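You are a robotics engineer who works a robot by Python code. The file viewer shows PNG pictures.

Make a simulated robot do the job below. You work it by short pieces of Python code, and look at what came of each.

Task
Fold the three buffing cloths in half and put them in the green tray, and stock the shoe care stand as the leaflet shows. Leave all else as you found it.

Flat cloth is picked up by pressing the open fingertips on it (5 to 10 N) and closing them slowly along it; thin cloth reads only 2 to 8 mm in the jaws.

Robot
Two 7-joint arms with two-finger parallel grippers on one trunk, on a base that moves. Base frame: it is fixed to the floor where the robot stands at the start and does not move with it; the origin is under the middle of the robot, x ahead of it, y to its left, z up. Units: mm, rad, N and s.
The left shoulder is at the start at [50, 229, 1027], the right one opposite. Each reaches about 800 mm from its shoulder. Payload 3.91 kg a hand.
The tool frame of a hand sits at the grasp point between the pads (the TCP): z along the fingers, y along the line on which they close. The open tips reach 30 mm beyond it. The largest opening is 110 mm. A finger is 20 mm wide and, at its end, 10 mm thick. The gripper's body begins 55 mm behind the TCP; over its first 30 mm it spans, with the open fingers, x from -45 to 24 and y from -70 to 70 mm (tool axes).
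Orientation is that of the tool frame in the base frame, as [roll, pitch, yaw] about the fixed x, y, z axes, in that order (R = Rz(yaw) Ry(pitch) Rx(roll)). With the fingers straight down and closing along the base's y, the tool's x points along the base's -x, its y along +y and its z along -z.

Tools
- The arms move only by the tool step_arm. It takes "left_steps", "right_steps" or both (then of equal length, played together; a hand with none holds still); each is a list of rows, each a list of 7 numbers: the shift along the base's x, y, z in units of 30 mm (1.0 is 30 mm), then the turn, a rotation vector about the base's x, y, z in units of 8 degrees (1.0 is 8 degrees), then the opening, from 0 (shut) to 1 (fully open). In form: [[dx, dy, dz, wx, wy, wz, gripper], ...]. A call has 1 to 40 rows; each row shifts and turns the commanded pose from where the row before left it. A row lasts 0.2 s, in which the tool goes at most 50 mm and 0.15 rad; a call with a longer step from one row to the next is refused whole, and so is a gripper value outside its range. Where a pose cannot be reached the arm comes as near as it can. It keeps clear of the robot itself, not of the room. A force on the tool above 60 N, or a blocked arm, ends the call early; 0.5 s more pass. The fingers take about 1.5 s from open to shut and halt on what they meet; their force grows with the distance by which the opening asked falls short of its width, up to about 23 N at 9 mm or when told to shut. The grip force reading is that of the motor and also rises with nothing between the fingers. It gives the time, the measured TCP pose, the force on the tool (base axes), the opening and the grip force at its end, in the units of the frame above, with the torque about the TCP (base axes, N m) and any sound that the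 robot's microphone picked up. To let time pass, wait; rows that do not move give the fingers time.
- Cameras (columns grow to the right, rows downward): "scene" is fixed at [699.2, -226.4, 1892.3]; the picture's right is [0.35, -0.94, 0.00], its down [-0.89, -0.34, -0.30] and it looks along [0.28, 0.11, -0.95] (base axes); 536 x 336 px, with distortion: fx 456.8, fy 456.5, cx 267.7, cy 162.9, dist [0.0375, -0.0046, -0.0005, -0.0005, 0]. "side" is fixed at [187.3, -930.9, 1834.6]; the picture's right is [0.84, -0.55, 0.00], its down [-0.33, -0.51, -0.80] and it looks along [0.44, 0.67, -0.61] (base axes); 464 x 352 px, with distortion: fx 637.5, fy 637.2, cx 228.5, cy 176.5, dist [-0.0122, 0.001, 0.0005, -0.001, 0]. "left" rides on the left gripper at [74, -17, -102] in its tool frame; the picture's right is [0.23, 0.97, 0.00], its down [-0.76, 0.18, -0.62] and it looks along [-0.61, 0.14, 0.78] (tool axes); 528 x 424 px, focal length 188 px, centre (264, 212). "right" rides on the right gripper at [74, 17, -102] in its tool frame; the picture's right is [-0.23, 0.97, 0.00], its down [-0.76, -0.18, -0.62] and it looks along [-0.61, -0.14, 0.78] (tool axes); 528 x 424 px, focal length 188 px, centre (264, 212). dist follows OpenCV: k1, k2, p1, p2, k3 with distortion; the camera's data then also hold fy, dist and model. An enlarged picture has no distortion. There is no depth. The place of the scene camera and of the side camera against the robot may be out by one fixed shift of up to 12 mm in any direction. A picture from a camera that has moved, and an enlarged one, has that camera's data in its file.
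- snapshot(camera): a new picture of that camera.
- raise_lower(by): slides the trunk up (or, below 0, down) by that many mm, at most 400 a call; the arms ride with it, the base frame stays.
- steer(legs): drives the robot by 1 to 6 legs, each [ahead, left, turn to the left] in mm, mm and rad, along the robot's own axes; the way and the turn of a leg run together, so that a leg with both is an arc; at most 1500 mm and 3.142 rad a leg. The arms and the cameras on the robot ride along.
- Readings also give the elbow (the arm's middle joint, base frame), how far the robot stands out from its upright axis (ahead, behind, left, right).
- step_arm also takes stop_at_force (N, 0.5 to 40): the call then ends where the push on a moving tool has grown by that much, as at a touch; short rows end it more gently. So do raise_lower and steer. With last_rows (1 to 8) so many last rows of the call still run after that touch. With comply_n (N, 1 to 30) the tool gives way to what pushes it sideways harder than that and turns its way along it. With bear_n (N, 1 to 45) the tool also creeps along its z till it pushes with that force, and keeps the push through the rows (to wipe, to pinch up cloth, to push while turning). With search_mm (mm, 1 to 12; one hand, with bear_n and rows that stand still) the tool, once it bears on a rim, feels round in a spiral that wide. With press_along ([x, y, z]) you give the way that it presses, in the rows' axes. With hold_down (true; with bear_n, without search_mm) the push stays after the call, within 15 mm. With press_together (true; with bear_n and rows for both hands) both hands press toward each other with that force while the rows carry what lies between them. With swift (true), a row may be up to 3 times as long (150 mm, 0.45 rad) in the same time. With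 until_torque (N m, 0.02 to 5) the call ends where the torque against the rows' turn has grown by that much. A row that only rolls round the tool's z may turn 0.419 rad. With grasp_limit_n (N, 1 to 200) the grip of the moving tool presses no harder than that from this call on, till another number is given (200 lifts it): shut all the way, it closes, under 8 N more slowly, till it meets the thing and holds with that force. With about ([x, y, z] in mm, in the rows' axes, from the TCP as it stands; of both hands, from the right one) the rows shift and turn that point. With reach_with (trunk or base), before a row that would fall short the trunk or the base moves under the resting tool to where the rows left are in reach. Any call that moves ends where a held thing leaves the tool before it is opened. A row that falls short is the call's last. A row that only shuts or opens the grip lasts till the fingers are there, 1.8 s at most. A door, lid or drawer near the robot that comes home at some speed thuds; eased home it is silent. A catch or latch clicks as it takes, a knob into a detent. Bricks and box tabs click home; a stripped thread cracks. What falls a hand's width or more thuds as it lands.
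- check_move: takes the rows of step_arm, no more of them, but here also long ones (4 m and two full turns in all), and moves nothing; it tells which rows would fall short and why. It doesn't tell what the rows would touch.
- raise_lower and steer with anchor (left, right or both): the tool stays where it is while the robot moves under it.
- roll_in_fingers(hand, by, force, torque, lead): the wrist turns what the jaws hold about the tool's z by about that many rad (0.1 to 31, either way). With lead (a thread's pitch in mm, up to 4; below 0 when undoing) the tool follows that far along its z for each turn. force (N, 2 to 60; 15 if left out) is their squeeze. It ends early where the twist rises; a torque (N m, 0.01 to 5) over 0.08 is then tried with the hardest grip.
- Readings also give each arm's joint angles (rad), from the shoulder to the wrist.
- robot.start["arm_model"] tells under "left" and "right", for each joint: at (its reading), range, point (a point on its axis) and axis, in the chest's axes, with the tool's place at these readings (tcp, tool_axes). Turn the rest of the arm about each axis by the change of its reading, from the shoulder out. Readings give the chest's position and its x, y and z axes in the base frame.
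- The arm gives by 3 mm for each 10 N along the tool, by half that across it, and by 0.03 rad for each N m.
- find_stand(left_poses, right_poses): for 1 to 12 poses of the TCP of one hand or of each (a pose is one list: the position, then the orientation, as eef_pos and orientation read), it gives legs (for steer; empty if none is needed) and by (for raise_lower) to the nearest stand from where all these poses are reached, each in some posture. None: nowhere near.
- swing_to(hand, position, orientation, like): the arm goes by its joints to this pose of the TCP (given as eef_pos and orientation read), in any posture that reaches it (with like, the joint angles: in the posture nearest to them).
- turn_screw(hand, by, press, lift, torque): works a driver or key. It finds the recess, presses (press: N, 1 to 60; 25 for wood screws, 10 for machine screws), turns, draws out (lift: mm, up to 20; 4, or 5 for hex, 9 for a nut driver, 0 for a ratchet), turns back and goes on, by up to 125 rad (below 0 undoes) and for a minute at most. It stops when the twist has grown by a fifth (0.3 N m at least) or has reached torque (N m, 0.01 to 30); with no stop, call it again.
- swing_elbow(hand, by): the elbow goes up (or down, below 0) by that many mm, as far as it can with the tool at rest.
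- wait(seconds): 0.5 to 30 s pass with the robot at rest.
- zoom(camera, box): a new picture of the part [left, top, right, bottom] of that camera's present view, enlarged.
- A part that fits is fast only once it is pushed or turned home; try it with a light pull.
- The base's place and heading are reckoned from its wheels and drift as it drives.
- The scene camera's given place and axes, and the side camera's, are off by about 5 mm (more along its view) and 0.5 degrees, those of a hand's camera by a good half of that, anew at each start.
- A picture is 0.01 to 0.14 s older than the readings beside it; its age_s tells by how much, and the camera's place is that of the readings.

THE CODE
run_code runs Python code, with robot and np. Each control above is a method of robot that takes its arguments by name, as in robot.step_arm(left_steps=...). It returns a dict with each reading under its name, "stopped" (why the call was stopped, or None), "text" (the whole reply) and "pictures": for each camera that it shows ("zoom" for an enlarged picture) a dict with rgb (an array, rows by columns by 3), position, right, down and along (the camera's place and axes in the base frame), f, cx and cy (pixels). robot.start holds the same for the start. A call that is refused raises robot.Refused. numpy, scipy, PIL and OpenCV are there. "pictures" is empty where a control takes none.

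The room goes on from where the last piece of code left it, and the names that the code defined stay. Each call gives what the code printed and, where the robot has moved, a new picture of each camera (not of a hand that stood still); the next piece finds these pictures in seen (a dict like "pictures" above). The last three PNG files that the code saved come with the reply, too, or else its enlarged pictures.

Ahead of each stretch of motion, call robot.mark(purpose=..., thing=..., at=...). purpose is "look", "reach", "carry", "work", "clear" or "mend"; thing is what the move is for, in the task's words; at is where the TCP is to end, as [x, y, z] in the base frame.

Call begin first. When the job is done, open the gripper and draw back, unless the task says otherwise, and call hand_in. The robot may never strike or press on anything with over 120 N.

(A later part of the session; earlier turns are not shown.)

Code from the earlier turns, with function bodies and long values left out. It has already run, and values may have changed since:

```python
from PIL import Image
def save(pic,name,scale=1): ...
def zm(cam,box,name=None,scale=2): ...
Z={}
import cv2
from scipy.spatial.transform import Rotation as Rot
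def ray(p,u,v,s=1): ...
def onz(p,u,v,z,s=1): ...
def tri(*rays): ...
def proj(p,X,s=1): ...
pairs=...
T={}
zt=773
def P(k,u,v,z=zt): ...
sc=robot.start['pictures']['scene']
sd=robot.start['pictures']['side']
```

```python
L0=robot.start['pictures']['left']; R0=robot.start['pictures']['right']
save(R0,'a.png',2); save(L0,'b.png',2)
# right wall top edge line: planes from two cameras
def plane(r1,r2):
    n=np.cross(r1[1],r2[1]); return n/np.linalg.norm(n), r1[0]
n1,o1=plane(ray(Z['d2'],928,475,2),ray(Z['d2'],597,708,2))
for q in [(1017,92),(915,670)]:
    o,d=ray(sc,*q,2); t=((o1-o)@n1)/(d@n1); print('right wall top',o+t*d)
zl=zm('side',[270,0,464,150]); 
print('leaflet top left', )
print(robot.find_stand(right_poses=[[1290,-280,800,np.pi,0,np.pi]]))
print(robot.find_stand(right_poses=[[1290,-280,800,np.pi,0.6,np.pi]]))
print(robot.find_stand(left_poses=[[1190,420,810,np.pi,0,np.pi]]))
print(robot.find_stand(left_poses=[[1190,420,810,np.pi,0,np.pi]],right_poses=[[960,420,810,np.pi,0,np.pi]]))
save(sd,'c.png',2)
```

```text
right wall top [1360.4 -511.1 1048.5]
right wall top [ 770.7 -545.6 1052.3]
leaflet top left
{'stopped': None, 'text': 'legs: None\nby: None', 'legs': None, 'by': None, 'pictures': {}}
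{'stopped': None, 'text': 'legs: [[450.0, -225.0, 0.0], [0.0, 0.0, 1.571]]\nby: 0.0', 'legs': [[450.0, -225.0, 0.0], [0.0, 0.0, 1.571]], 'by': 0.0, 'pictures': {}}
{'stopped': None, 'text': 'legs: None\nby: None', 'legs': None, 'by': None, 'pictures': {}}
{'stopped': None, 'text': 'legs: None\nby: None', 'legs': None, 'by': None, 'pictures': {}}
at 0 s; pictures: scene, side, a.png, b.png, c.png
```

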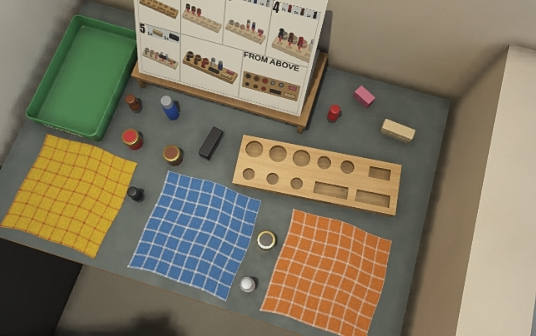

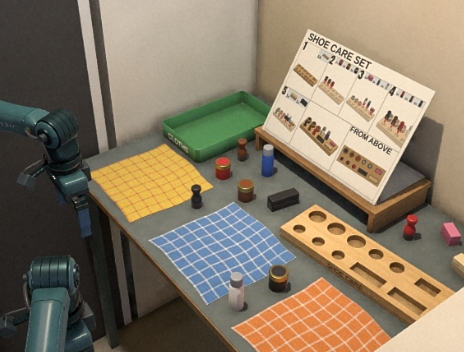

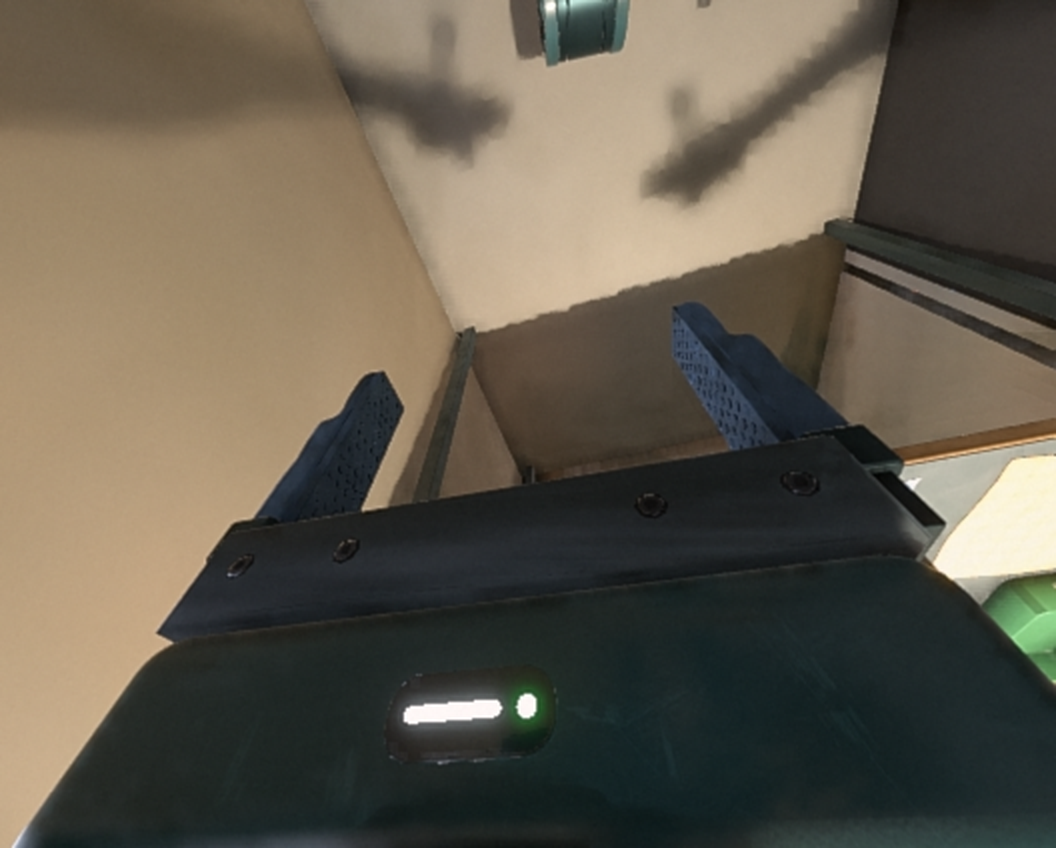

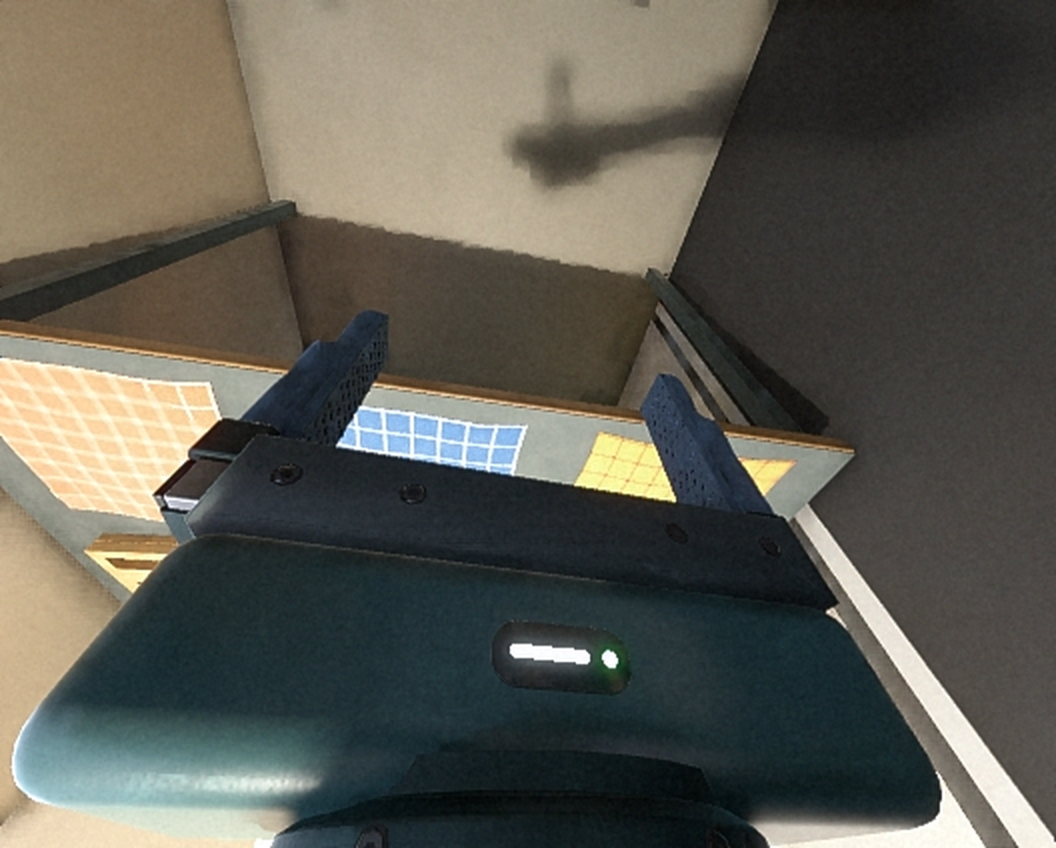

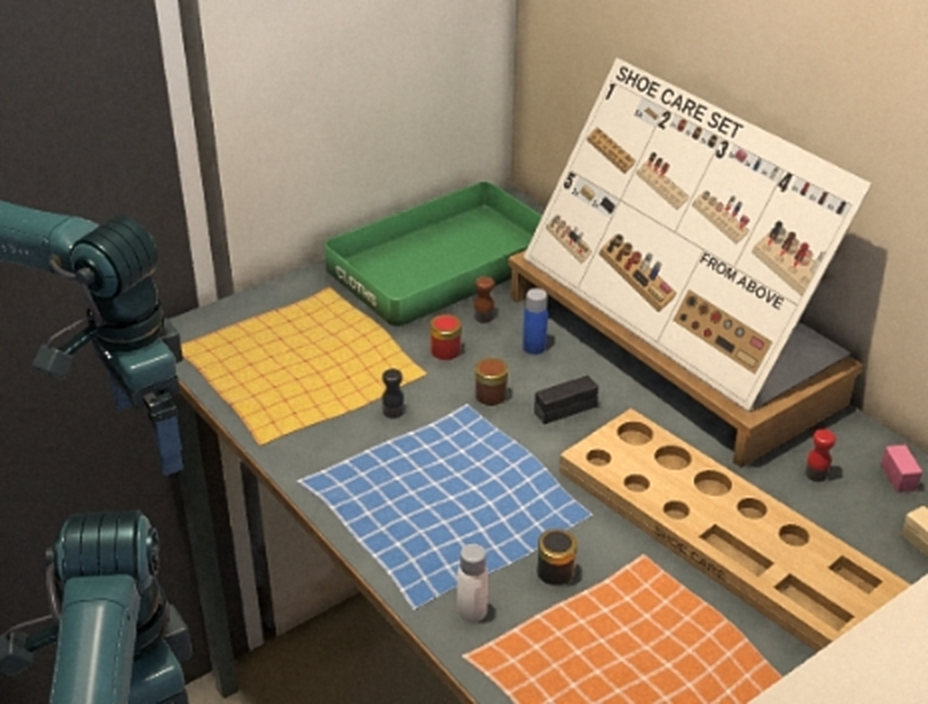

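```python
np.set_printoptions(precision=2,suppress=True,linewidth=170)
AM=robot.start['arm_model']
def fk(h,q,full=False):
    m=AM[h]; R=np.eye(3); t=np.zeros(3); pts=[];axs=[]
    for i in range(7):
        a=np.array(m['axis'][i]);a=a/np.linalg.norm(a);p=np.array(m['point'][i])
        pts.append(R@p+t);axs.append(R@a)
        Ri=Rot.from_rotvec(a*(q[i]-m['at'][i])).as_matrix(); ti=p-Ri@p
        t=R@ti+t; R=R@Ri
    tcp=R@np.array(m['tcp'])+t; Rt=R@np.array(m['tool_axes']).T
    return (tcp,Rt,np.array(pts),np.array(axs)) if full else (tcp,Rt)
for h in('left','right'):
    a=fk(h,AM[h]['at'],True); print(a[0],a[1]); print(fk(h,np.zeros(7),True))
for x in range(900,1260,30):
    r=robot.find_stand(left_poses=[[x,229,900,np.pi,0,np.pi]],right_poses=[[x,-229,900,np.pi,0,np.pi]]); print(x,r['legs'],r['by'])
```

```text
[466.2  62.4 -31.9] [[-1.    0.01 -0.01]
 [ 0.01  1.    0.01]
 [ 0.01  0.01 -1.  ]]
(array([  49.89,  229.02, -800.  ]), array([[-1., -0., -0.],
       [-0.,  1.,  0.],
       [ 0., -0., -1.]]), array([[  50.  ,  164.6 ,    0.  ],
       [  50.  ,  229.  ,    0.  ],
       [  49.99,  228.95,  -92.98],
       [  69.95,  228.99, -309.99],
       [  49.91,  228.93, -406.02],
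       [  49.92,  228.93, -609.99],
       [  49.93,  228.98, -664.99]]), array([[ 0., -1.,  0.],
       [ 1.,  0., -0.],
       [ 0.,  0.,  1.],
       [-0., -1.,  0.],
       [ 0., -0.,  1.],
       [ 0., -1., -0.],
       [ 0., -0.,  1.]]))
[ 331.8 -252.1  -69.7] [[-1.    0.   -0.  ]
 [ 0.    1.   -0.01]
 [ 0.   -0.01 -1.  ]]
(array([  50.19, -229.13, -799.98]), array([[-1., -0.,  0.],
       [-0.,  1.,  0.],
       [-0.,  0., -1.]]), array([[  50.  , -164.6 ,    0.  ],
       [  50.  , -229.  ,    0.  ],
       [  49.97, -228.99,  -92.97],
       [  69.98, -228.98, -310.01],
       [  50.03, -229.06, -405.97],
       [  50.13, -229.08, -609.97],
       [  50.1 , -229.1 , -664.97]]), array([[ 0., -1.,  0.],
       [-1.,  0.,  0.],
       [ 0., -0., -1.],
       [ 0., -1., -0.],
       [ 0., -0., -1.],
       [ 0., -1., -0.],
       [ 0.,  0., -1.]]))
900 [[375.0, 0.0, 0.0]] 0.0
930 [[450.0, 0.0, 0.0]] 0.0
960 [[450.0, 0.0, 0.0]] 0.0
990 [[450.0, 0.0, 0.0]] 100.0
1020 [[450.0, 0.0, 0.0]] 0.0
1050 [[450.0, 0.0, 0.0]] 0.0
1080 None None
1110 None None
1140 None None
1170 None None
1200 None None
1230 None None
at 0 s; pictures: scene, side
```

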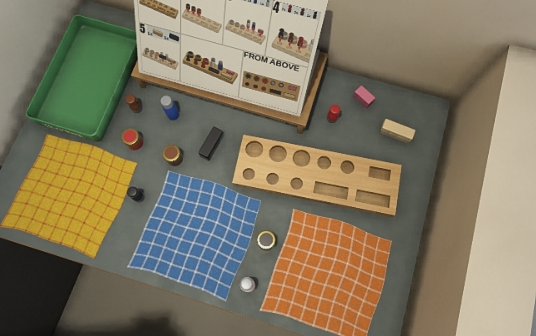

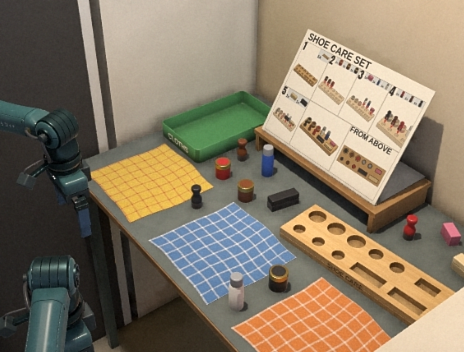

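```python
print('R floor right wall',[onz(R0,*q,0,2) for q in [(305,0),(380,170),(455,330)]])
print('R floor left wall',[onz(R0,*q,0,2) for q in [(897,0),(857,215)]])
print('L floor right wall',[onz(L0,*q,0,2) for q in [(228,0),(270,200)]])
print('L floor left wall',[onz(L0,*q,0,2) for q in [(777,0),(670,278)]])
print('legs',onz(R0,468,330,0,2),onz(R0,828,228,0,2),onz(L0,295,210,0,2),onz(L0,650,272,0,2))
print('wheel',[onz(R0,*q,80,2) for q in [(550,66),(625,50)]], onz(R0,703,5,0,2),onz(L0,640,5,0,2),onz(L0,330,3,0,2))
print('table edge L',[onz(L0,*q,773,2) for q in [(0,338),(520,402),(853,452),(800,510)]])
# triangulate with left cam
for nm,ql,k,qs in [('orangeNL',(211,382),'s6',(170,549)),('blueNL',(527,425),'s5',(484,523)),('yelNR',(596,432),'s5',(366,491)),('yelNL',(795,461),'s5',(23,371))]:
    print(nm,tri(ray(L0,*ql,2),ray(Z[k],*qs,2)), onz(L0,*ql,773,2))
for nm,ql,k,qs in [('orangeNL',(211,382),'d5',(644,641)),('blueNL',(527,425),'d5',(420,405)),('yelNR',(596,432),'d5',(369,357))]:
    print(nm,tri(ray(L0,*ql,2),ray(Z[k],*qs,2)))
Z['h']=zm('side',[10,100,130,250],'a.png')
z=Z['h']; im=cv2.resize(z['rgb'],None,fx=2,fy=2,interpolation=cv2.INTER_CUBIC)
def Rof(o): return Rot.from_euler('xyz',o).as_matrix()
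Rl=Rof(robot.start['left_orientation']);pl=np.array(robot.start['left_eef_pos'])
def box(lo,hi):
    return [np.array([x,y,z_]) for x in (lo[0],hi[0]) for y in (lo[1],hi[1]) for z_ in (lo[2],hi[2])]
def drawbox(im,p,pts,col,s=2):
    uv=proj(p,pts,s)
    for i in range(8):
        for j in range(i):
            if bin(i^j).count('1')==1: cv2.line(im,tuple(np.round(uv[i]).astype(int)),tuple(np.round(uv[j]).astype(int)),col,1)
for lo,hi,c in [((-10,-65,0),(10,-55,30),(255,0,0)),((-45,-70,-85),(24,70,-55),(255,255,0)),((60,-31,-116),(88,-3,-88),(0,255,0))]:
    drawbox(im,z,[pl+Rl@b for b in box(lo,hi)],c)
Image.fromarray(im).save('a.png')
```

```text
R floor right wall [array([ -23.51, -616.92,    0.  ]), array([ 256.15, -603.48,    0.  ]), array([ 675.08, -570.51,    0.  ])]
R floor left wall [array([234.9 , 475.59,   0.  ]), array([612.  , 509.78,   0.  ])]
L floor right wall [array([ 330.84, -568.27,    0.  ]), array([ 675.97, -553.58,    0.  ])]
L floor left wall [array([ 89.74, 485.05,   0.  ]), array([630.1 , 519.42,   0.  ])]
legs [ 683.89 -532.26    0.  ] [627.39 447.45   0.  ] [ 685.55 -495.64    0.  ] [627.33 456.7    0.  ]
wheel [array([ 179.88, -184.02,   80.  ]), array([190.65, -44.24,  80.  ])] [157.44 120.25   0.  ] [156.4  223.76   0.  ] [ 290.43 -373.86    0.  ]
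table edge L [array([ 650.5 , -396.85,  773.  ]), array([615.99,  88.04, 773.  ]), array([600.49, 486.41, 773.  ]), array([707.39, 495.42, 773.  ])]
orangeNL (array([ 674.57, -219.64,  764.8 ]), [11.2, 11.2]) [ 659.93 -220.92  773.  ]
blueNL (array([662.07, 114.81, 755.03]), [9.6, 9.6]) [644.56 102.04 773.  ]
yelNR (array([655.02, 198.34, 752.38]), [9.1, 9.1]) [637.47 179.9  773.  ]
yelNL (array([645.67, 462.13, 748.06]), [3.1, 3.1]) [628.29 428.81 773.  ]
orangeNL (array([ 660.83, -214.44,  782.9 ]), [7.2, 7.2])
blueNL (array([635.02, 100.78, 796.54]), [7.2, 7.2])
yelNR (array([621.16, 170.47, 806.95]), [7.8, 7.8])
at 0 s; pictures: a.png
```

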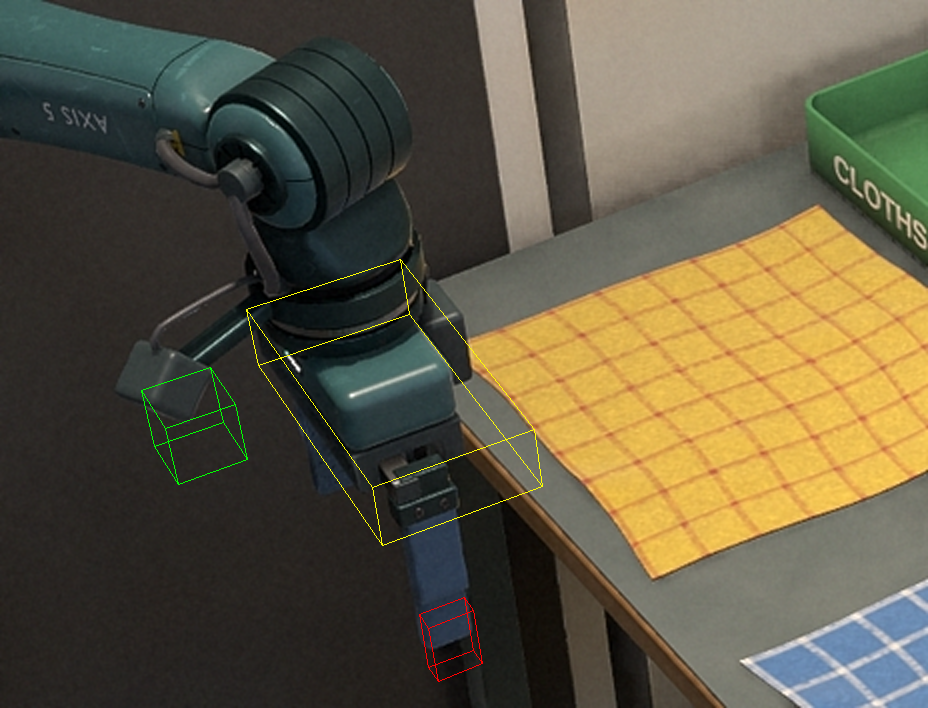

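```python
Z['d6']=zm('side',[140,195,300,310],'a.png'); Z['d7']=zm('side',[155,80,285,170],'b.png'); Z['s7']=zm('scene',[120,165,270,305],'c.png')
```

```text
at 0 s; pictures: a.png, b.png, c.png
```

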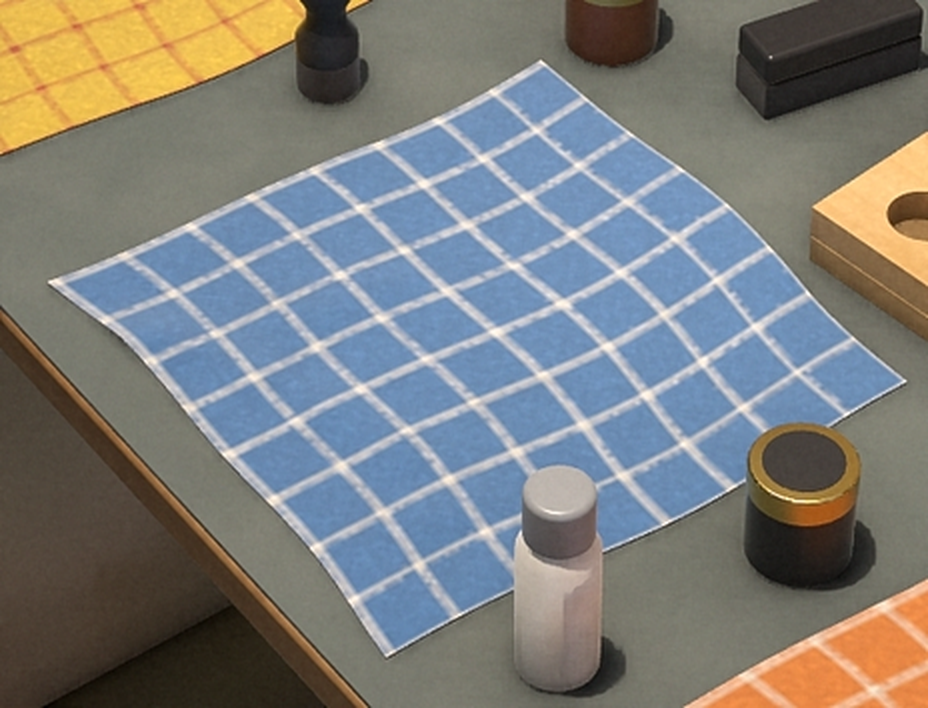

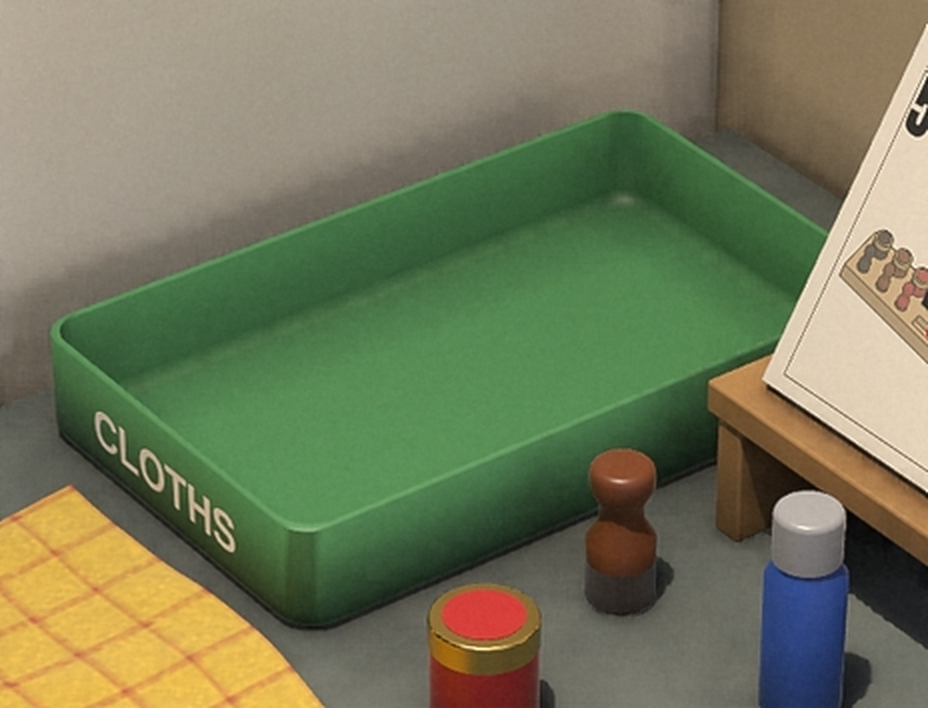

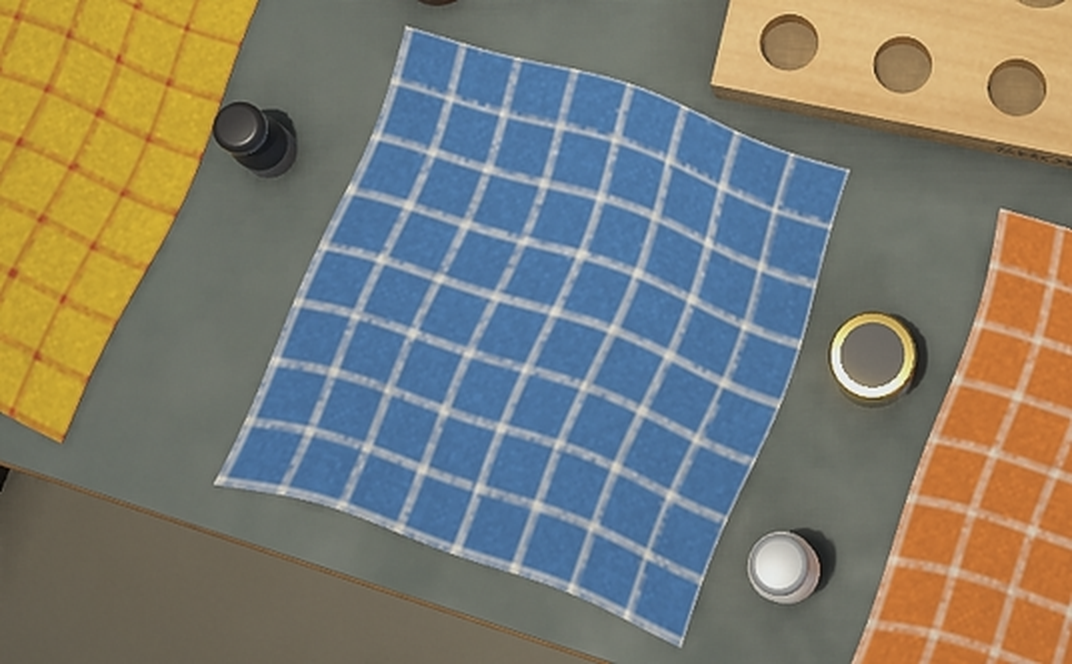

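```python
from scipy.optimize import least_squares
# observations: name -> list of (camkey, pic, u, v, scale)
OBS={}
def add(n,cam,pic,u,v,s=2): OBS.setdefault(n,[]).append((cam,pic,u,v,s))
for k,(a,u,v,b,u2,v2) in pairs.items():
    add(k,'scene',Z[a],u,v); add(k,'side',Z[b],u2,v2)
add('orangeNL','left',L0,211,382);add('orangeNL','scene',Z['s6'],170,549);add('orangeNL','side',Z['d5'],643,641)
add('blueNL','left',L0,527,425);add('blueNL','scene',Z['s7'],215,484);add('blueNL','side',Z['d6'],48,281)
add('blueNR','scene',Z['s7'],683,647);add('blueNR','side',Z['d6'],387,657)
add('yelNR','left',L0,596,432);add('yelNR','scene',Z['s7'],63,441);add('yelNR','side',Z['h'],654,577)
add('yelNL','left',L0,795,461);add('yelNL','scene',Z['s5'],23,371)
add('yelFL','scene',Z['s5'],194,34);add('yelFL','side',Z['d7'],72,486)
add('orangeFR','scene',Z['s6'],772,233);add('orangeFR','left',L0,68,508)
add('benchR','scene',Z['s2'],448,237);add('benchR','side',Z['d2'],493,118)
add('benchL','scene',Z['s4'],606,346);add('benchL','side',Z['d7'],709,384)
add('leafBR','scene',Z['s2'],422,189);add('leafBR','side',Z['d2'],489,74)
add('leafBL','scene',Z['s4'],641,331);add('leafBL','side',Z['d7'],765,381)
add('trayFL','scene',Z['s4'],355,74);add('trayFL','side',Z['d7'],622,111)
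add('trayNL','scene',Z['s4'],132,530);add('trayNL','side',Z['d7'],53,330)
add('trayNR','scene',Z['s4'],437,620);add('trayNR','side',Z['d7'],301,530)
TABLEPTS=['yellowcorner','bluecornerFL','bluecornerFR','orangeFL','orangeNL','blueNL','blueNR','yelNR','yelNL','yelFL','orangeFR']
STANDPTS=['standFL','standNL','h1','h2','h3','h4','h5','g1','g2','g3','slot1','slot3']
KNOWN=[('side',Z['h'],448,644,2,pl+Rl@np.array([0,-65,30]))]
def corr(p,c):
    R=Rot.from_rotvec(c[:3]).as_matrix(); q=dict(p)
    for k in('right','down','along'): q[k]=R@np.array(p[k])
    q['position']=np.array(p['position'])+c[3:6]; return q
names=list(OBS); X0=np.array([tri(*[ray(o[1],o[2],o[3],o[4]) for o in OBS[n]])[0] for n in names])
cams=['scene','side','left']
def res(x):
    C={c:x[6*i:6*i+6].copy() for i,c in enumerate(cams)}; sh=x[18:21]; zt_,zs_=x[21:23]; X=x[23:].reshape(-1,3); r=[]
    for c in cams:
        sr,sp=(0.005,4) if c=='left' else (0.0075,4)
        r+=list(C[c][:3]/sr)+list(C[c][3:]/sp)
    r+=list(sh/5); C['scene'][3:]+=sh; C['side'][3:]+=sh
    for n,Xi in zip(names,X):
        for cam,pic,u,v,s in OBS[n]:
            r+=list((proj(corr(pic,C[cam]),Xi,s)[0]-[u,v])/2.0)
        if n in TABLEPTS: r.append((Xi[2]-zt_)/0.5)
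        if n in STANDPTS: r.append((Xi[2]-zs_)/0.3)
    for cam,pic,u,v,s,Xk in KNOWN: r+=list((proj(corr(pic,C[cam]),Xk,s)[0]-[u,v])/8)
    return np.array(r)
s=least_squares(res,np.r_[np.zeros(21),773,804,X0.ravel()],x_scale='jac')
x=s.x; print('cost',s.cost,len(s.fun)); print(np.degrees(x[:3]),x[3:6],np.degrees(x[6:9]),x[9:12],np.degrees(x[12:15]),x[15:18],x[18:23])
cov=np.linalg.inv(s.jac.T@s.jac); print('sd zt',np.sqrt(cov[21,21]), np.sqrt(np.diag(cov)[23:26]))
CAL={'scene':x[0:6]+np.r_[0,0,0,x[18:21]],'side':x[6:12]+np.r_[0,0,0,x[18:21]]}
M=dict(zip(names,x[23:].reshape(-1,3)))
for n in names: print(n,M[n])
```

```text
cost 12.238315711444875 216
[-0.25  0.57  0.05] [ 0.16 -1.97 -0.6 ] [-0.41 -0.22 -0.2 ] [-2.3  -0.01 -1.39] [-0.08 -0.14  0.33] [1.1  3.79 3.6 ] [ -3.35  -3.08  -3.11 772.89 801.37]
sd zt 4.432545050053564 [4.57 5.01 4.81]
redtin [939.99 225.45 819.75]
browntin [937.35 113.3  819.3 ]
blue [1045.75  166.09  861.57]
browndaub [1027.13  260.66  834.37]
blackdaub [812.74 153.21 835.36]
yellowcorner [891.75 196.35 772.78]
bluecornerFL [901.11 115.53 772.87]
blacktin [ 821.12 -180.56  818.44]
white [ 711.88 -175.85  861.64]
bluecornerFR [ 911.71 -132.91  772.87]
orangeFL [ 920.56 -214.86  772.88]
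standFL [1049.33  -32.39  801.37]
standNL [923.29 -52.8  801.36]
h1 [1023.75  -71.93  801.37]
h2 [1033.51 -131.41  801.38]
h3 [1042.95 -190.53  801.38]
h4 [1051.98 -246.67  801.39]
h5 [1061.42 -304.42  801.39]
g1 [958.23 -82.4  801.35]
g2 [ 968.   -141.81  801.38]
g3 [ 977.31 -201.    801.38]
reddaub [1182.77 -227.08  833.82]
pinkA [1284.98 -270.06  802.84]
pinkB [1264.23 -314.18  802.06]
brushblk [1041.4    45.06  805.84]
slot1 [ 999.3  -242.59  801.37]
slot3 [1083.68 -355.78  801.36]
orangeNL [ 668.55 -221.43  772.87]
blueNL [648.91 107.65 772.92]
blueNR [ 659.24 -141.9   772.87]
yelNR [640.98 188.65 772.99]
yelNL [630.4  436.86 772.89]
yelFL [881.93 445.39 772.92]
orangeFR [ 930.35 -463.76  772.88]
benchR [1109.25 -175.24  843.03]
benchL [1083.83  283.08  840.37]
leafBR [1128.19 -152.84  846.68]
leafBL [1097.45  265.37  846.68]
trayFL [1198.5   508.83  819.61]
trayNL [898.6  486.89 820.71]
trayNR [909.2  306.72 822.34]
at 0 s; pictures: none, as the robot has not moved
```

```python
def C(p,cam): return corr(p,CAL[cam])
scC=C(sc,'scene'); sdC=C(sd,'side')
# leaflet edges
for nm,a,b,qs in [('L',(283,147),(267,0),(617,58)),('R',(600,230),(657,0),(871,181))]:
    n1,o1=plane(ray(scC,*a,2),ray(scC,*b,2)); o,d=ray(sdC,*qs,2); t=((o1-o)@n1)/(d@n1); print('leaflet top',nm,o+t*d)
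n1,o1=plane(ray(C(Z['d2'],'side'),928,475,2),ray(C(Z['d2'],'side'),597,708,2))
for q in [(1017,92),(915,670)]:
    o,d=ray(scC,*q,2); t=((o1-o)@n1)/(d@n1); print('right wall top',o+t*d)
s4=C(Z['s4'],'scene'); s5=C(Z['s5'],'scene')
print('table left edge',[onz(s5,*q,773,2) for q in[(100,0),(0,215)]],onz(s4,400,3,773,2),'near',[onz(s5,*q,773,2) for q in[(0,403),(790,662)]])
print('tray rim outer L',[onz(s4,*q,821,2) for q in[(135,510),(340,88)]],'R',[onz(s4,*q,821,2) for q in[(455,598),(628,205)]],'near',[onz(s4,*q,821,2) for q in[(148,543),(415,621)]],'far',[onz(s4,*q,821,2) for q in[(378,73),(626,141)]])
print('wall corner',tri(ray(s4,393,0,2),ray(C(Z['d7'],'side'),717,125,2)))
RNG=np.array(AM['left']['range'])
def Rz(a): return Rot.from_euler('z',a).as_matrix()
def Rdown(yaw_deg,tilt=None):
    R=Rz(np.radians(yaw_deg))@np.diag([-1.,1,-1])
    if tilt is not None: R=Rot.from_rotvec(np.radians(tilt)).as_matrix()@R
    return R
Q0={h:np.array(AM[h]['at']) for h in AM}
def ik(h,p,R,base,q0=None,ez=None,wq=0.0):
    bx,by,th,cz=base; Rb=Rz(th); pc=Rb.T@(np.array(p,float)-[bx,by,cz]); Rc=Rb.T@R
    q0=Q0[h] if q0 is None else q0
    def f(q):
        t,Rt,pts,ax=fk(h,q,True)
        r=list((t-pc))+list(200*Rot.from_matrix(Rt@Rc.T).as_rotvec())
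        r.append(0.01*(pts[3][2]+330)); r.append(30*max(0,abs(q[5])-1.717))
        return np.array(r)
    s=least_squares(f,np.clip(q0,RNG[:,0]+.02,RNG[:,1]-.02),bounds=(RNG[:,0]+.01,RNG[:,1]-.01))
    t,Rt,pts,ax=fk(h,s.x,True)
    return s.x,np.linalg.norm(s.fun[:6]),Rb@pts[3]+[bx,by,cz]
def show(nm,h,p,R,base,q0=None):
    q,e,el=ik(h,p,R,base,q0); print(f'{nm:14s}{h:6s} err {e:5.1f} q',q,'elbow',el.round()); return q
for cz in (1080,1150):
  base=(480,170,np.radians(40),cz); print(base)
  for yl,yr in[(3,3),(3,183)]:
    show('tray start','left',[955,475,905],Rdown(yl,[30,0,0]),base);show('tray start','right',[1125,487,905],Rdown(yr,[30,0,0]),base)
    show('tray end','left',[955,367,812],Rdown(yl,[5,0,0]),base);show('tray end','right',[1125,378,812],Rdown(yr,[5,0,0]),base)
    show('yellow','left',[676,313,803],Rdown(yl),base);show('yellow','right',[846,320,803],Rdown(yr),base)
    show('blue','left',[777,72,803],Rdown(yl-90),base);show('blue','right',[784,-98,803],Rdown(yr-90),base)
print(robot.check_move(left_steps=[[0,0,2,0,0,0,1]]))
```

```text
leaflet top L [1265.23  298.01 1094.75]
leaflet top R [1275.15 -141.83 1111.44]
right wall top [1351.35 -520.33 1036.33]
right wall top [ 759.74 -555.88 1044.97]
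table left edge [array([880.58, 519.74, 773.  ]), array([718.37, 505.46, 773.  ])] [1276.9   538.02  773.  ] near [array([606.62, 439.92, 773.  ]), array([ 640.31, -110.36,  773.  ])]
tray rim outer L [array([909.05, 491.41, 821.  ]), array([1187.36,  511.03,  821.  ])] R [array([924.97, 303.61, 821.  ]), array([1176.8 ,  319.75,  821.  ])] near [array([894.36, 475.13, 821.  ]), array([905.41, 317.83, 821.  ])] far [array([1204.33,  494.91,  821.  ]), array([1214.54,  338.97,  821.  ])]
wall corner (array([1278.32,  545.66,  769.91]), [0.7, 0.7])
(480, 170, np.float64(0.6981317007977318), 1080)
tray start    left   err   0.0 q [ 1.56 -0.33 -1.61  0.73 -2.04  1.73 -2.75] elbow [ 668.  469. 1077.]
tray start    right  err   0.1 q [ 1.21  0.02  0.01  0.7  -2.74  1.56 -2.45] elbow [898. 212. 989.]
tray end      left   err   2.3 q [ 1.38 -0.39 -1.55  0.7  -1.84  1.52 -2.69] elbow [ 669.  449. 1027.]
tray end      right  err   0.0 q [ 1.08  0.28 -0.51  0.83 -2.49  1.72 -2.32] elbow [924. 143. 953.]
yellow        left   err   0.0 q [ 1.15  0.19 -1.58  2.16 -1.96  1.72 -1.85] elbow [562. 588. 955.]
yellow        right  err   0.0 q [ 1.04  0.65 -1.26  2.03 -1.96  1.72 -1.21] elbow [949.  40. 955.]
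blue          left   err  80.9 q [ 1.32 -0.39 -1.77  1.75 -1.97  1.3  -2.99] elbow [ 665.  446. 1008.]
blue          right  err  27.7 q [ 1.28  2.56 -2.    2.5  -1.81  1.04 -0.99] elbow [ 602. -270. 1144.]
tray start    left   err   0.0 q [ 1.56 -0.33 -1.61  0.73 -2.04  1.73 -2.75] elbow [ 668.  469. 1077.]
tray start    right  err  74.3 q [ 1.8   0.35 -2.56  0.84 -2.85 -0.69 -2.99] elbow [ 950.  141. 1130.]
tray end      left   err   2.3 q [ 1.38 -0.39 -1.55  0.7  -1.84  1.52 -2.69] elbow [ 669.  449. 1027.]
tray end      right  err 146.1 q [ 1.32  0.29 -2.56  0.04 -2.85 -1.35 -2.99] elbow [935. 151. 988.]
yellow        left   err   0.0 q [ 1.15  0.19 -1.58  2.16 -1.96  1.72 -1.85] elbow [562. 588. 955.]
yellow        right  err  94.3 q [ 2.17  0.06 -2.56  2.33 -2.21  0.68 -2.99] elbow [ 873.  193. 1241.]
blue          left   err  80.9 q [ 1.32 -0.39 -1.77  1.75 -1.97  1.3  -2.99] elbow [ 665.  446. 1008.]
blue          right  err  27.7 q [-0.01  2.35 -1.51  2.5  -2.6   0.08 -2.99] elbow [ 819. -152. 1283.]
(480, 170, np.float64(0.6981317007977318), 1150)
tray start    left   err   0.0 q [ 1.29 -0.37 -1.31  0.67 -2.52  1.73 -2.83] elbow [ 663.  452. 1076.]
tray start    right  err   0.1 q [ 1.12  0.02  0.01  0.63 -2.73  1.42 -2.51] elbow [ 891.  206. 1034.]
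tray end      left   err   9.3 q [ 1.23 -0.39 -1.57  0.65 -1.95  1.41 -2.71] elbow [ 661.  442. 1058.]
tray end      right  err   0.0 q [ 0.98  0.13 -0.18  0.69 -2.85  1.6  -2.48] elbow [894. 169. 995.]
yellow        left   err   0.0 q [ 0.9   0.22 -1.59  2.06 -2.23  1.72 -2.  ] elbow [524. 570. 960.]
yellow        right  err   0.0 q [ 0.75  0.59 -1.13  1.94 -2.22  1.72 -1.35] elbow [911.  28. 960.]
blue          left   err  81.7 q [ 1.15 -0.39 -1.9   1.66 -2.15  1.26 -2.99] elbow [ 652.  436. 1030.]
blue          right  err   0.1 q [ 1.55  2.56 -2.38  2.49 -2.26  1.1  -0.82] elbow [ 591. -275. 1141.]
tray start    left   err   0.0 q [ 1.29 -0.37 -1.31  0.67 -2.52  1.73 -2.83] elbow [ 663.  452. 1076.]
tray start    right  err  63.9 q [ 1.65  0.3  -2.56  0.74 -2.85 -0.66 -2.99] elbow [ 948.  157. 1158.]
tray end      left   err   9.3 q [ 1.23 -0.39 -1.57  0.65 -1.95  1.41 -2.71] elbow [ 661.  442. 1058.]
tray end      right  err 133.5 q [ 1.21  0.27 -2.56  0.04 -2.85 -1.2  -2.99] elbow [ 923.  150. 1027.]
yellow        left   err   0.0 q [ 0.9   0.22 -1.59  2.06 -2.23  1.72 -2.  ] elbow [524. 570. 960.]
yellow        right  err  93.8 q [ 1.88  0.14 -2.56  2.2  -2.36  0.8  -2.99] elbow [ 915.  194. 1229.]
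blue          left   err  81.7 q [ 1.15 -0.39 -1.9   1.66 -2.15  1.26 -2.99] elbow [ 652.  436. 1030.]
blue          right  err   0.1 q [ 0.44  2.06 -1.84  2.49 -2.72  0.51 -2.99] elbow [ 802. -228. 1263.]
{'stopped': None, 'text': 'every row is in reach', 'every row is in reach': '', 'pictures': {}}
at 0 s; pictures: scene, side
```

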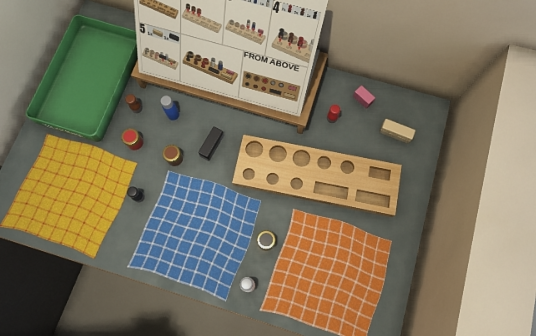

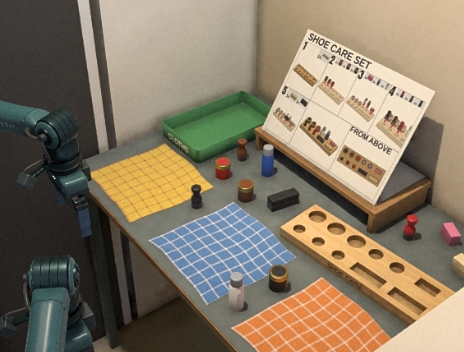

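```python
TH=np.radians(3.7); U=np.array([np.cos(TH),np.sin(TH),0]); V=np.array([-np.sin(TH),np.cos(TH),0]); EZ=np.array([0,0,1.])
TRAY0=np.array([900.,396.,0])   # middle of the tray's near outer rim
def tray(u,v,z): return TRAY0+u*U+v*V+z*EZ
def wallL(x): return 505+0.06*(x-668)
def tiltR(yaw,t): return Rot.from_rotvec(np.radians(t)*U).as_matrix()@Rdown(yaw)
qL=np.array([1.3,-0.2,-1.3,0.8,-2.0,1.6,0.2]); qR=np.array([1.1,0.1,-0.2,0.8,-2.6,1.6,0.8])
def laypose(v,z,t,ul=50,sep=165):
    out=[]
    for u,y in((ul,183.7),(ul+sep,-176.3)):
        R=tiltR(y,t); out.append((tray(u,v,z)-30*R[:,2],R))
    return out
for bx in(450,480,510):
 for by,th in[(90,35),(120,35),(150,35),(90,42),(120,42),(120,28),(150,28)]:
    base=(bx,by,np.radians(th),1080); o=[]
    for v,z,t in[(75,880,30),(-35,785,5)]:
        (pl_,Rl_),(pr_,Rr_)=laypose(v,z,t)
        q,e,el=ik('left',pl_,Rl_,base,qL); q2,e2,el2=ik('right',pr_,Rr_,base,qR)
        o+=[f'L e{e:4.0f} j4 {q[3]:.2f} wall {wallL(el[0])-el[1]:4.0f} R e{e2:4.0f} j4 {q2[3]:.2f} |']
    print(bx,by,th,*o)
```

```text
450 90 35 L e   0 j4 0.59 wall  100 R e  40 j4 0.13 | L e   0 j4 0.52 wall  151 R e  34 j4 0.13 |
450 120 35 L e   0 j4 0.62 wall   80 R e  25 j4 0.13 | L e   0 j4 0.54 wall  123 R e  20 j4 0.13 |
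450 150 35 L e   0 j4 0.63 wall   65 R e  11 j4 0.13 | L e   0 j4 0.54 wall   94 R e   6 j4 0.14 |
450 90 42 L e  14 j4 0.45 wall  124 R e  19 j4 0.13 | L e  19 j4 0.50 wall  126 R e  13 j4 0.13 |
450 120 42 L e  16 j4 0.55 wall   94 R e   4 j4 0.14 | L e  22 j4 0.59 wall   97 R e   0 j4 0.25 |
450 120 28 L e   0 j4 0.91 wall   36 R e  47 j4 0.13 | L e   0 j4 0.85 wall   71 R e  41 j4 0.13 |
450 150 28 L e   0 j4 0.91 wall   23 R e  32 j4 0.13 | L e   0 j4 0.85 wall   56 R e  27 j4 0.13 |
480 90 35 L e   0 j4 0.91 wall   54 R e  23 j4 0.13 | L e   0 j4 0.87 wall   89 R e  17 j4 0.13 |
480 120 35 L e   0 j4 0.93 wall   38 R e   8 j4 0.14 | L e   0 j4 0.88 wall   71 R e   3 j4 0.14 |
480 150 35 L e   0 j4 0.93 wall   23 R e   0 j4 0.47 | L e   0 j4 0.88 wall   56 R e   0 j4 0.57 |
480 90 42 L e   0 j4 0.63 wall  101 R e   2 j4 0.15 | L e   0 j4 0.57 wall  131 R e   0 j4 0.38 |
480 120 42 L e   0 j4 0.66 wall   80 R e   0 j4 0.61 | L e   1 j4 0.61 wall   99 R e   0 j4 0.69 |
480 120 28 L e   0 j4 1.14 wall    8 R e  30 j4 0.13 | L e   0 j4 1.09 wall   33 R e  24 j4 0.13 |
480 150 28 L e   0 j4 1.14 wall   -5 R e  15 j4 0.13 | L e   0 j4 1.09 wall   19 R e  10 j4 0.13 |
510 90 35 L e   0 j4 1.14 wall   25 R e   7 j4 0.14 | L e   0 j4 1.10 wall   52 R e   1 j4 0.16 |
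510 120 35 L e   0 j4 1.15 wall   10 R e   0 j4 0.52 | L e   0 j4 1.11 wall   35 R e   0 j4 0.62 |
510 150 35 L e   0 j4 1.16 wall   -4 R e   0 j4 0.78 | L e   0 j4 1.11 wall   20 R e   0 j4 0.84 |
510 90 42 L e   0 j4 0.93 wall   57 R e   0 j4 0.63 | L e   0 j4 0.90 wall   91 R e   0 j4 0.72 |
510 120 42 L e   0 j4 0.96 wall   40 R e   0 j4 0.85 | L e   0 j4 0.92 wall   72 R e   0 j4 0.92 |
510 120 28 L e   0 j4 1.32 wall  -14 R e  13 j4 0.13 | L e   0 j4 1.29 wall    6 R e   7 j4 0.13 |
510 150 28 L e   0 j4 1.32 wall  -26 R e   0 j4 0.33 | L e   0 j4 1.28 wall   -8 R e   0 j4 0.49 |
at 0 s; pictures: none, as the robot has not moved
```

```python
from scipy.interpolate import PchipInterpolator
S=dict(robot.start); LOG=[]
def upd(r,quiet=False):
    S.update({k:v for k,v in r.items() if k not in('pictures',)}); LOG.append(r)
    if not quiet: brief(r)
    return r
def brief(r=None):
    if r is not None and r.get('stopped'): print('STOPPED:',r['stopped'])
    for h in('left','right'):
        print(h,'p',np.array(S[h+'_eef_pos']),'o',np.degrees(S[h+'_orientation']).round(1),'w',S[h+'_width'],'g',S[h+'_grip_force'],'F',S[h+'_ft_force'],'el',np.round(S[h+'_elbow']),'q',np.array(S[h+'_joint angles']))
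    print('t',S['time_s'],'base',S['robot x, y, heading'],'chest',S['chest position'],'out',S['stands out'])
    if r is not None:
        known=('left_','right_','time_s','trunk travel','robot x','stands out','chest')
        ex=[l for l in r['text'].split('\n') if not l.startswith(known)]
        if ex: print('  >>',ex)
def pose(h): return np.array(S[h+'_eef_pos'],float),Rof(S[h+'_orientation'])
def rows_from(poses,p0,R0):
    rows=[]
    for p,R,g in poses:
        rows.append([*((p-p0)/30),*(Rot.from_matrix(R@R0.T).as_rotvec()/np.radians(8)),float(np.clip(g,0,1))]); p0,R0=p,R
    return [[float(x) for x in r] for r in rows]
def ease(n,a=0.2):
    t=(np.arange(n)+.5)/n; v=np.minimum(1,np.minimum(t,1-t)/a+0.15); s=np.cumsum(v); return s/s[-1]
robot.mark(purpose='reach',thing='blue buffing cloth',at=[777,72,803])
upd(robot.raise_lower(by=70))
upd(robot.steer(legs=[[345,0,0]]))
```

```text
left p [ 466.8   62.4 1064.5] o [179.7  -0.4 179.7] w 109.9 g 0.1 F [0.2, 0.4, 0.1] el [ 325.  322. 1207.] q [ 1.95  0.37 -1.6   1.48 -1.22  1.72 -2.01]
right p [ 331.8 -252.1 1026.9] o [-179.5   -0.3  179.9] w 109.9 g 0.1 F [0.0, 0.0, -0.1] el [ 177. -503. 1169.] q [ 2.11  1.15 -1.73  2.22 -1.19  1.72 -2.06]
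t 1.4 base [-2.4, -0.5, -0.0] chest [0.0, -0.1, 1096.5] out [510.0, 300.0, 380.0, 560.0]
left p [ 803.6   59.3 1065. ] o [179.7  -0.4 179.3] w 109.9 g 0.0 F [0.2, 0.2, 0.2] el [ 664.  320. 1207.] q [ 1.96  0.37 -1.6   1.48 -1.22  1.72 -2.01]
right p [ 667.1 -253.7 1027.4] o [-179.5   -0.2  179.5] w 109.9 g 0.0 F [0.3, 0.1, -0.2] el [ 510. -504. 1169.] q [ 2.11  1.15 -1.72  2.22 -1.19  1.72 -2.06]
t 3.9 base [337.7, -1.3, -0.007] chest [337.4, 0.7, 1096.8] out [510.0, 300.0, 380.0, 560.0]
at 4 s; pictures: scene, right, left, side
```

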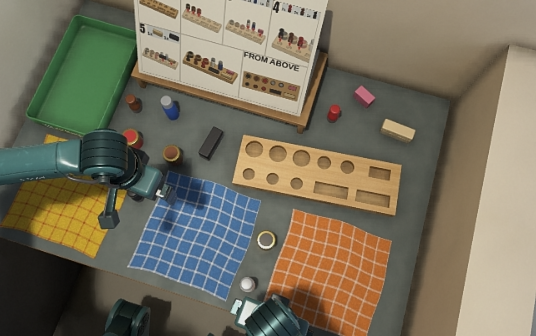

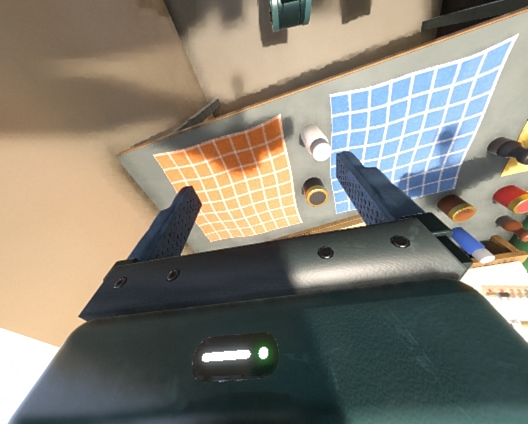

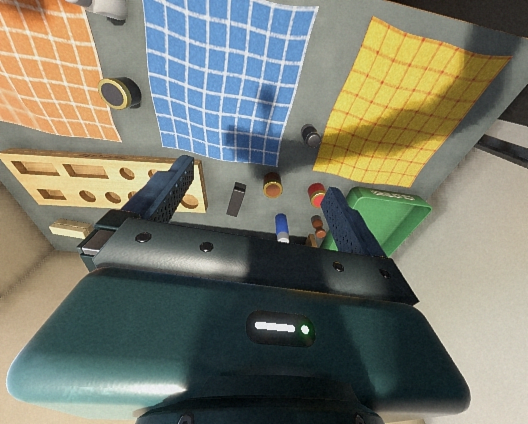

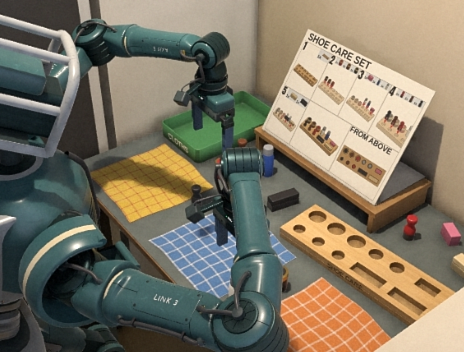

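```python
L1=seen['left'];R1=seen['right']; SC1=seen['scene']; SD1=seen['side']
def overlay(pic,pts,name,s=2,labels=True):
    im=np.ascontiguousarray(cv2.resize(pic['rgb'],None,fx=s,fy=s,interpolation=cv2.INTER_CUBIC))
    for n,X in pts.items():
        if (np.array(X)-pic['position'])@pic['along']<=0: continue
        u,v=proj(pic,X,s)[0]
        if 0<=u<im.shape[1] and 0<=v<im.shape[0]:
            cv2.drawMarker(im,(int(round(u)),int(round(v))),(255,0,255),cv2.MARKER_CROSS,7,1)
            if labels: cv2.putText(im,n,(int(u)+5,int(v)-4),cv2.FONT_HERSHEY_PLAIN,0.8,(0,255,255),1)
    Image.fromarray(im).save(name)
Z['L1a']=zm('left',[0,0,290,240]); Z['L1b']=zm('left',[240,0,528,240]); Z['R1']=zm('right',[140,20,528,280])
overlay(Z['L1a'],M,'a.png',labels=False); overlay(Z['L1b'],M,'b.png',labels=False); overlay(Z['R1'],M,'c.png',labels=False)
```

```text
at 4 s; pictures: a.png, b.png, c.png
```

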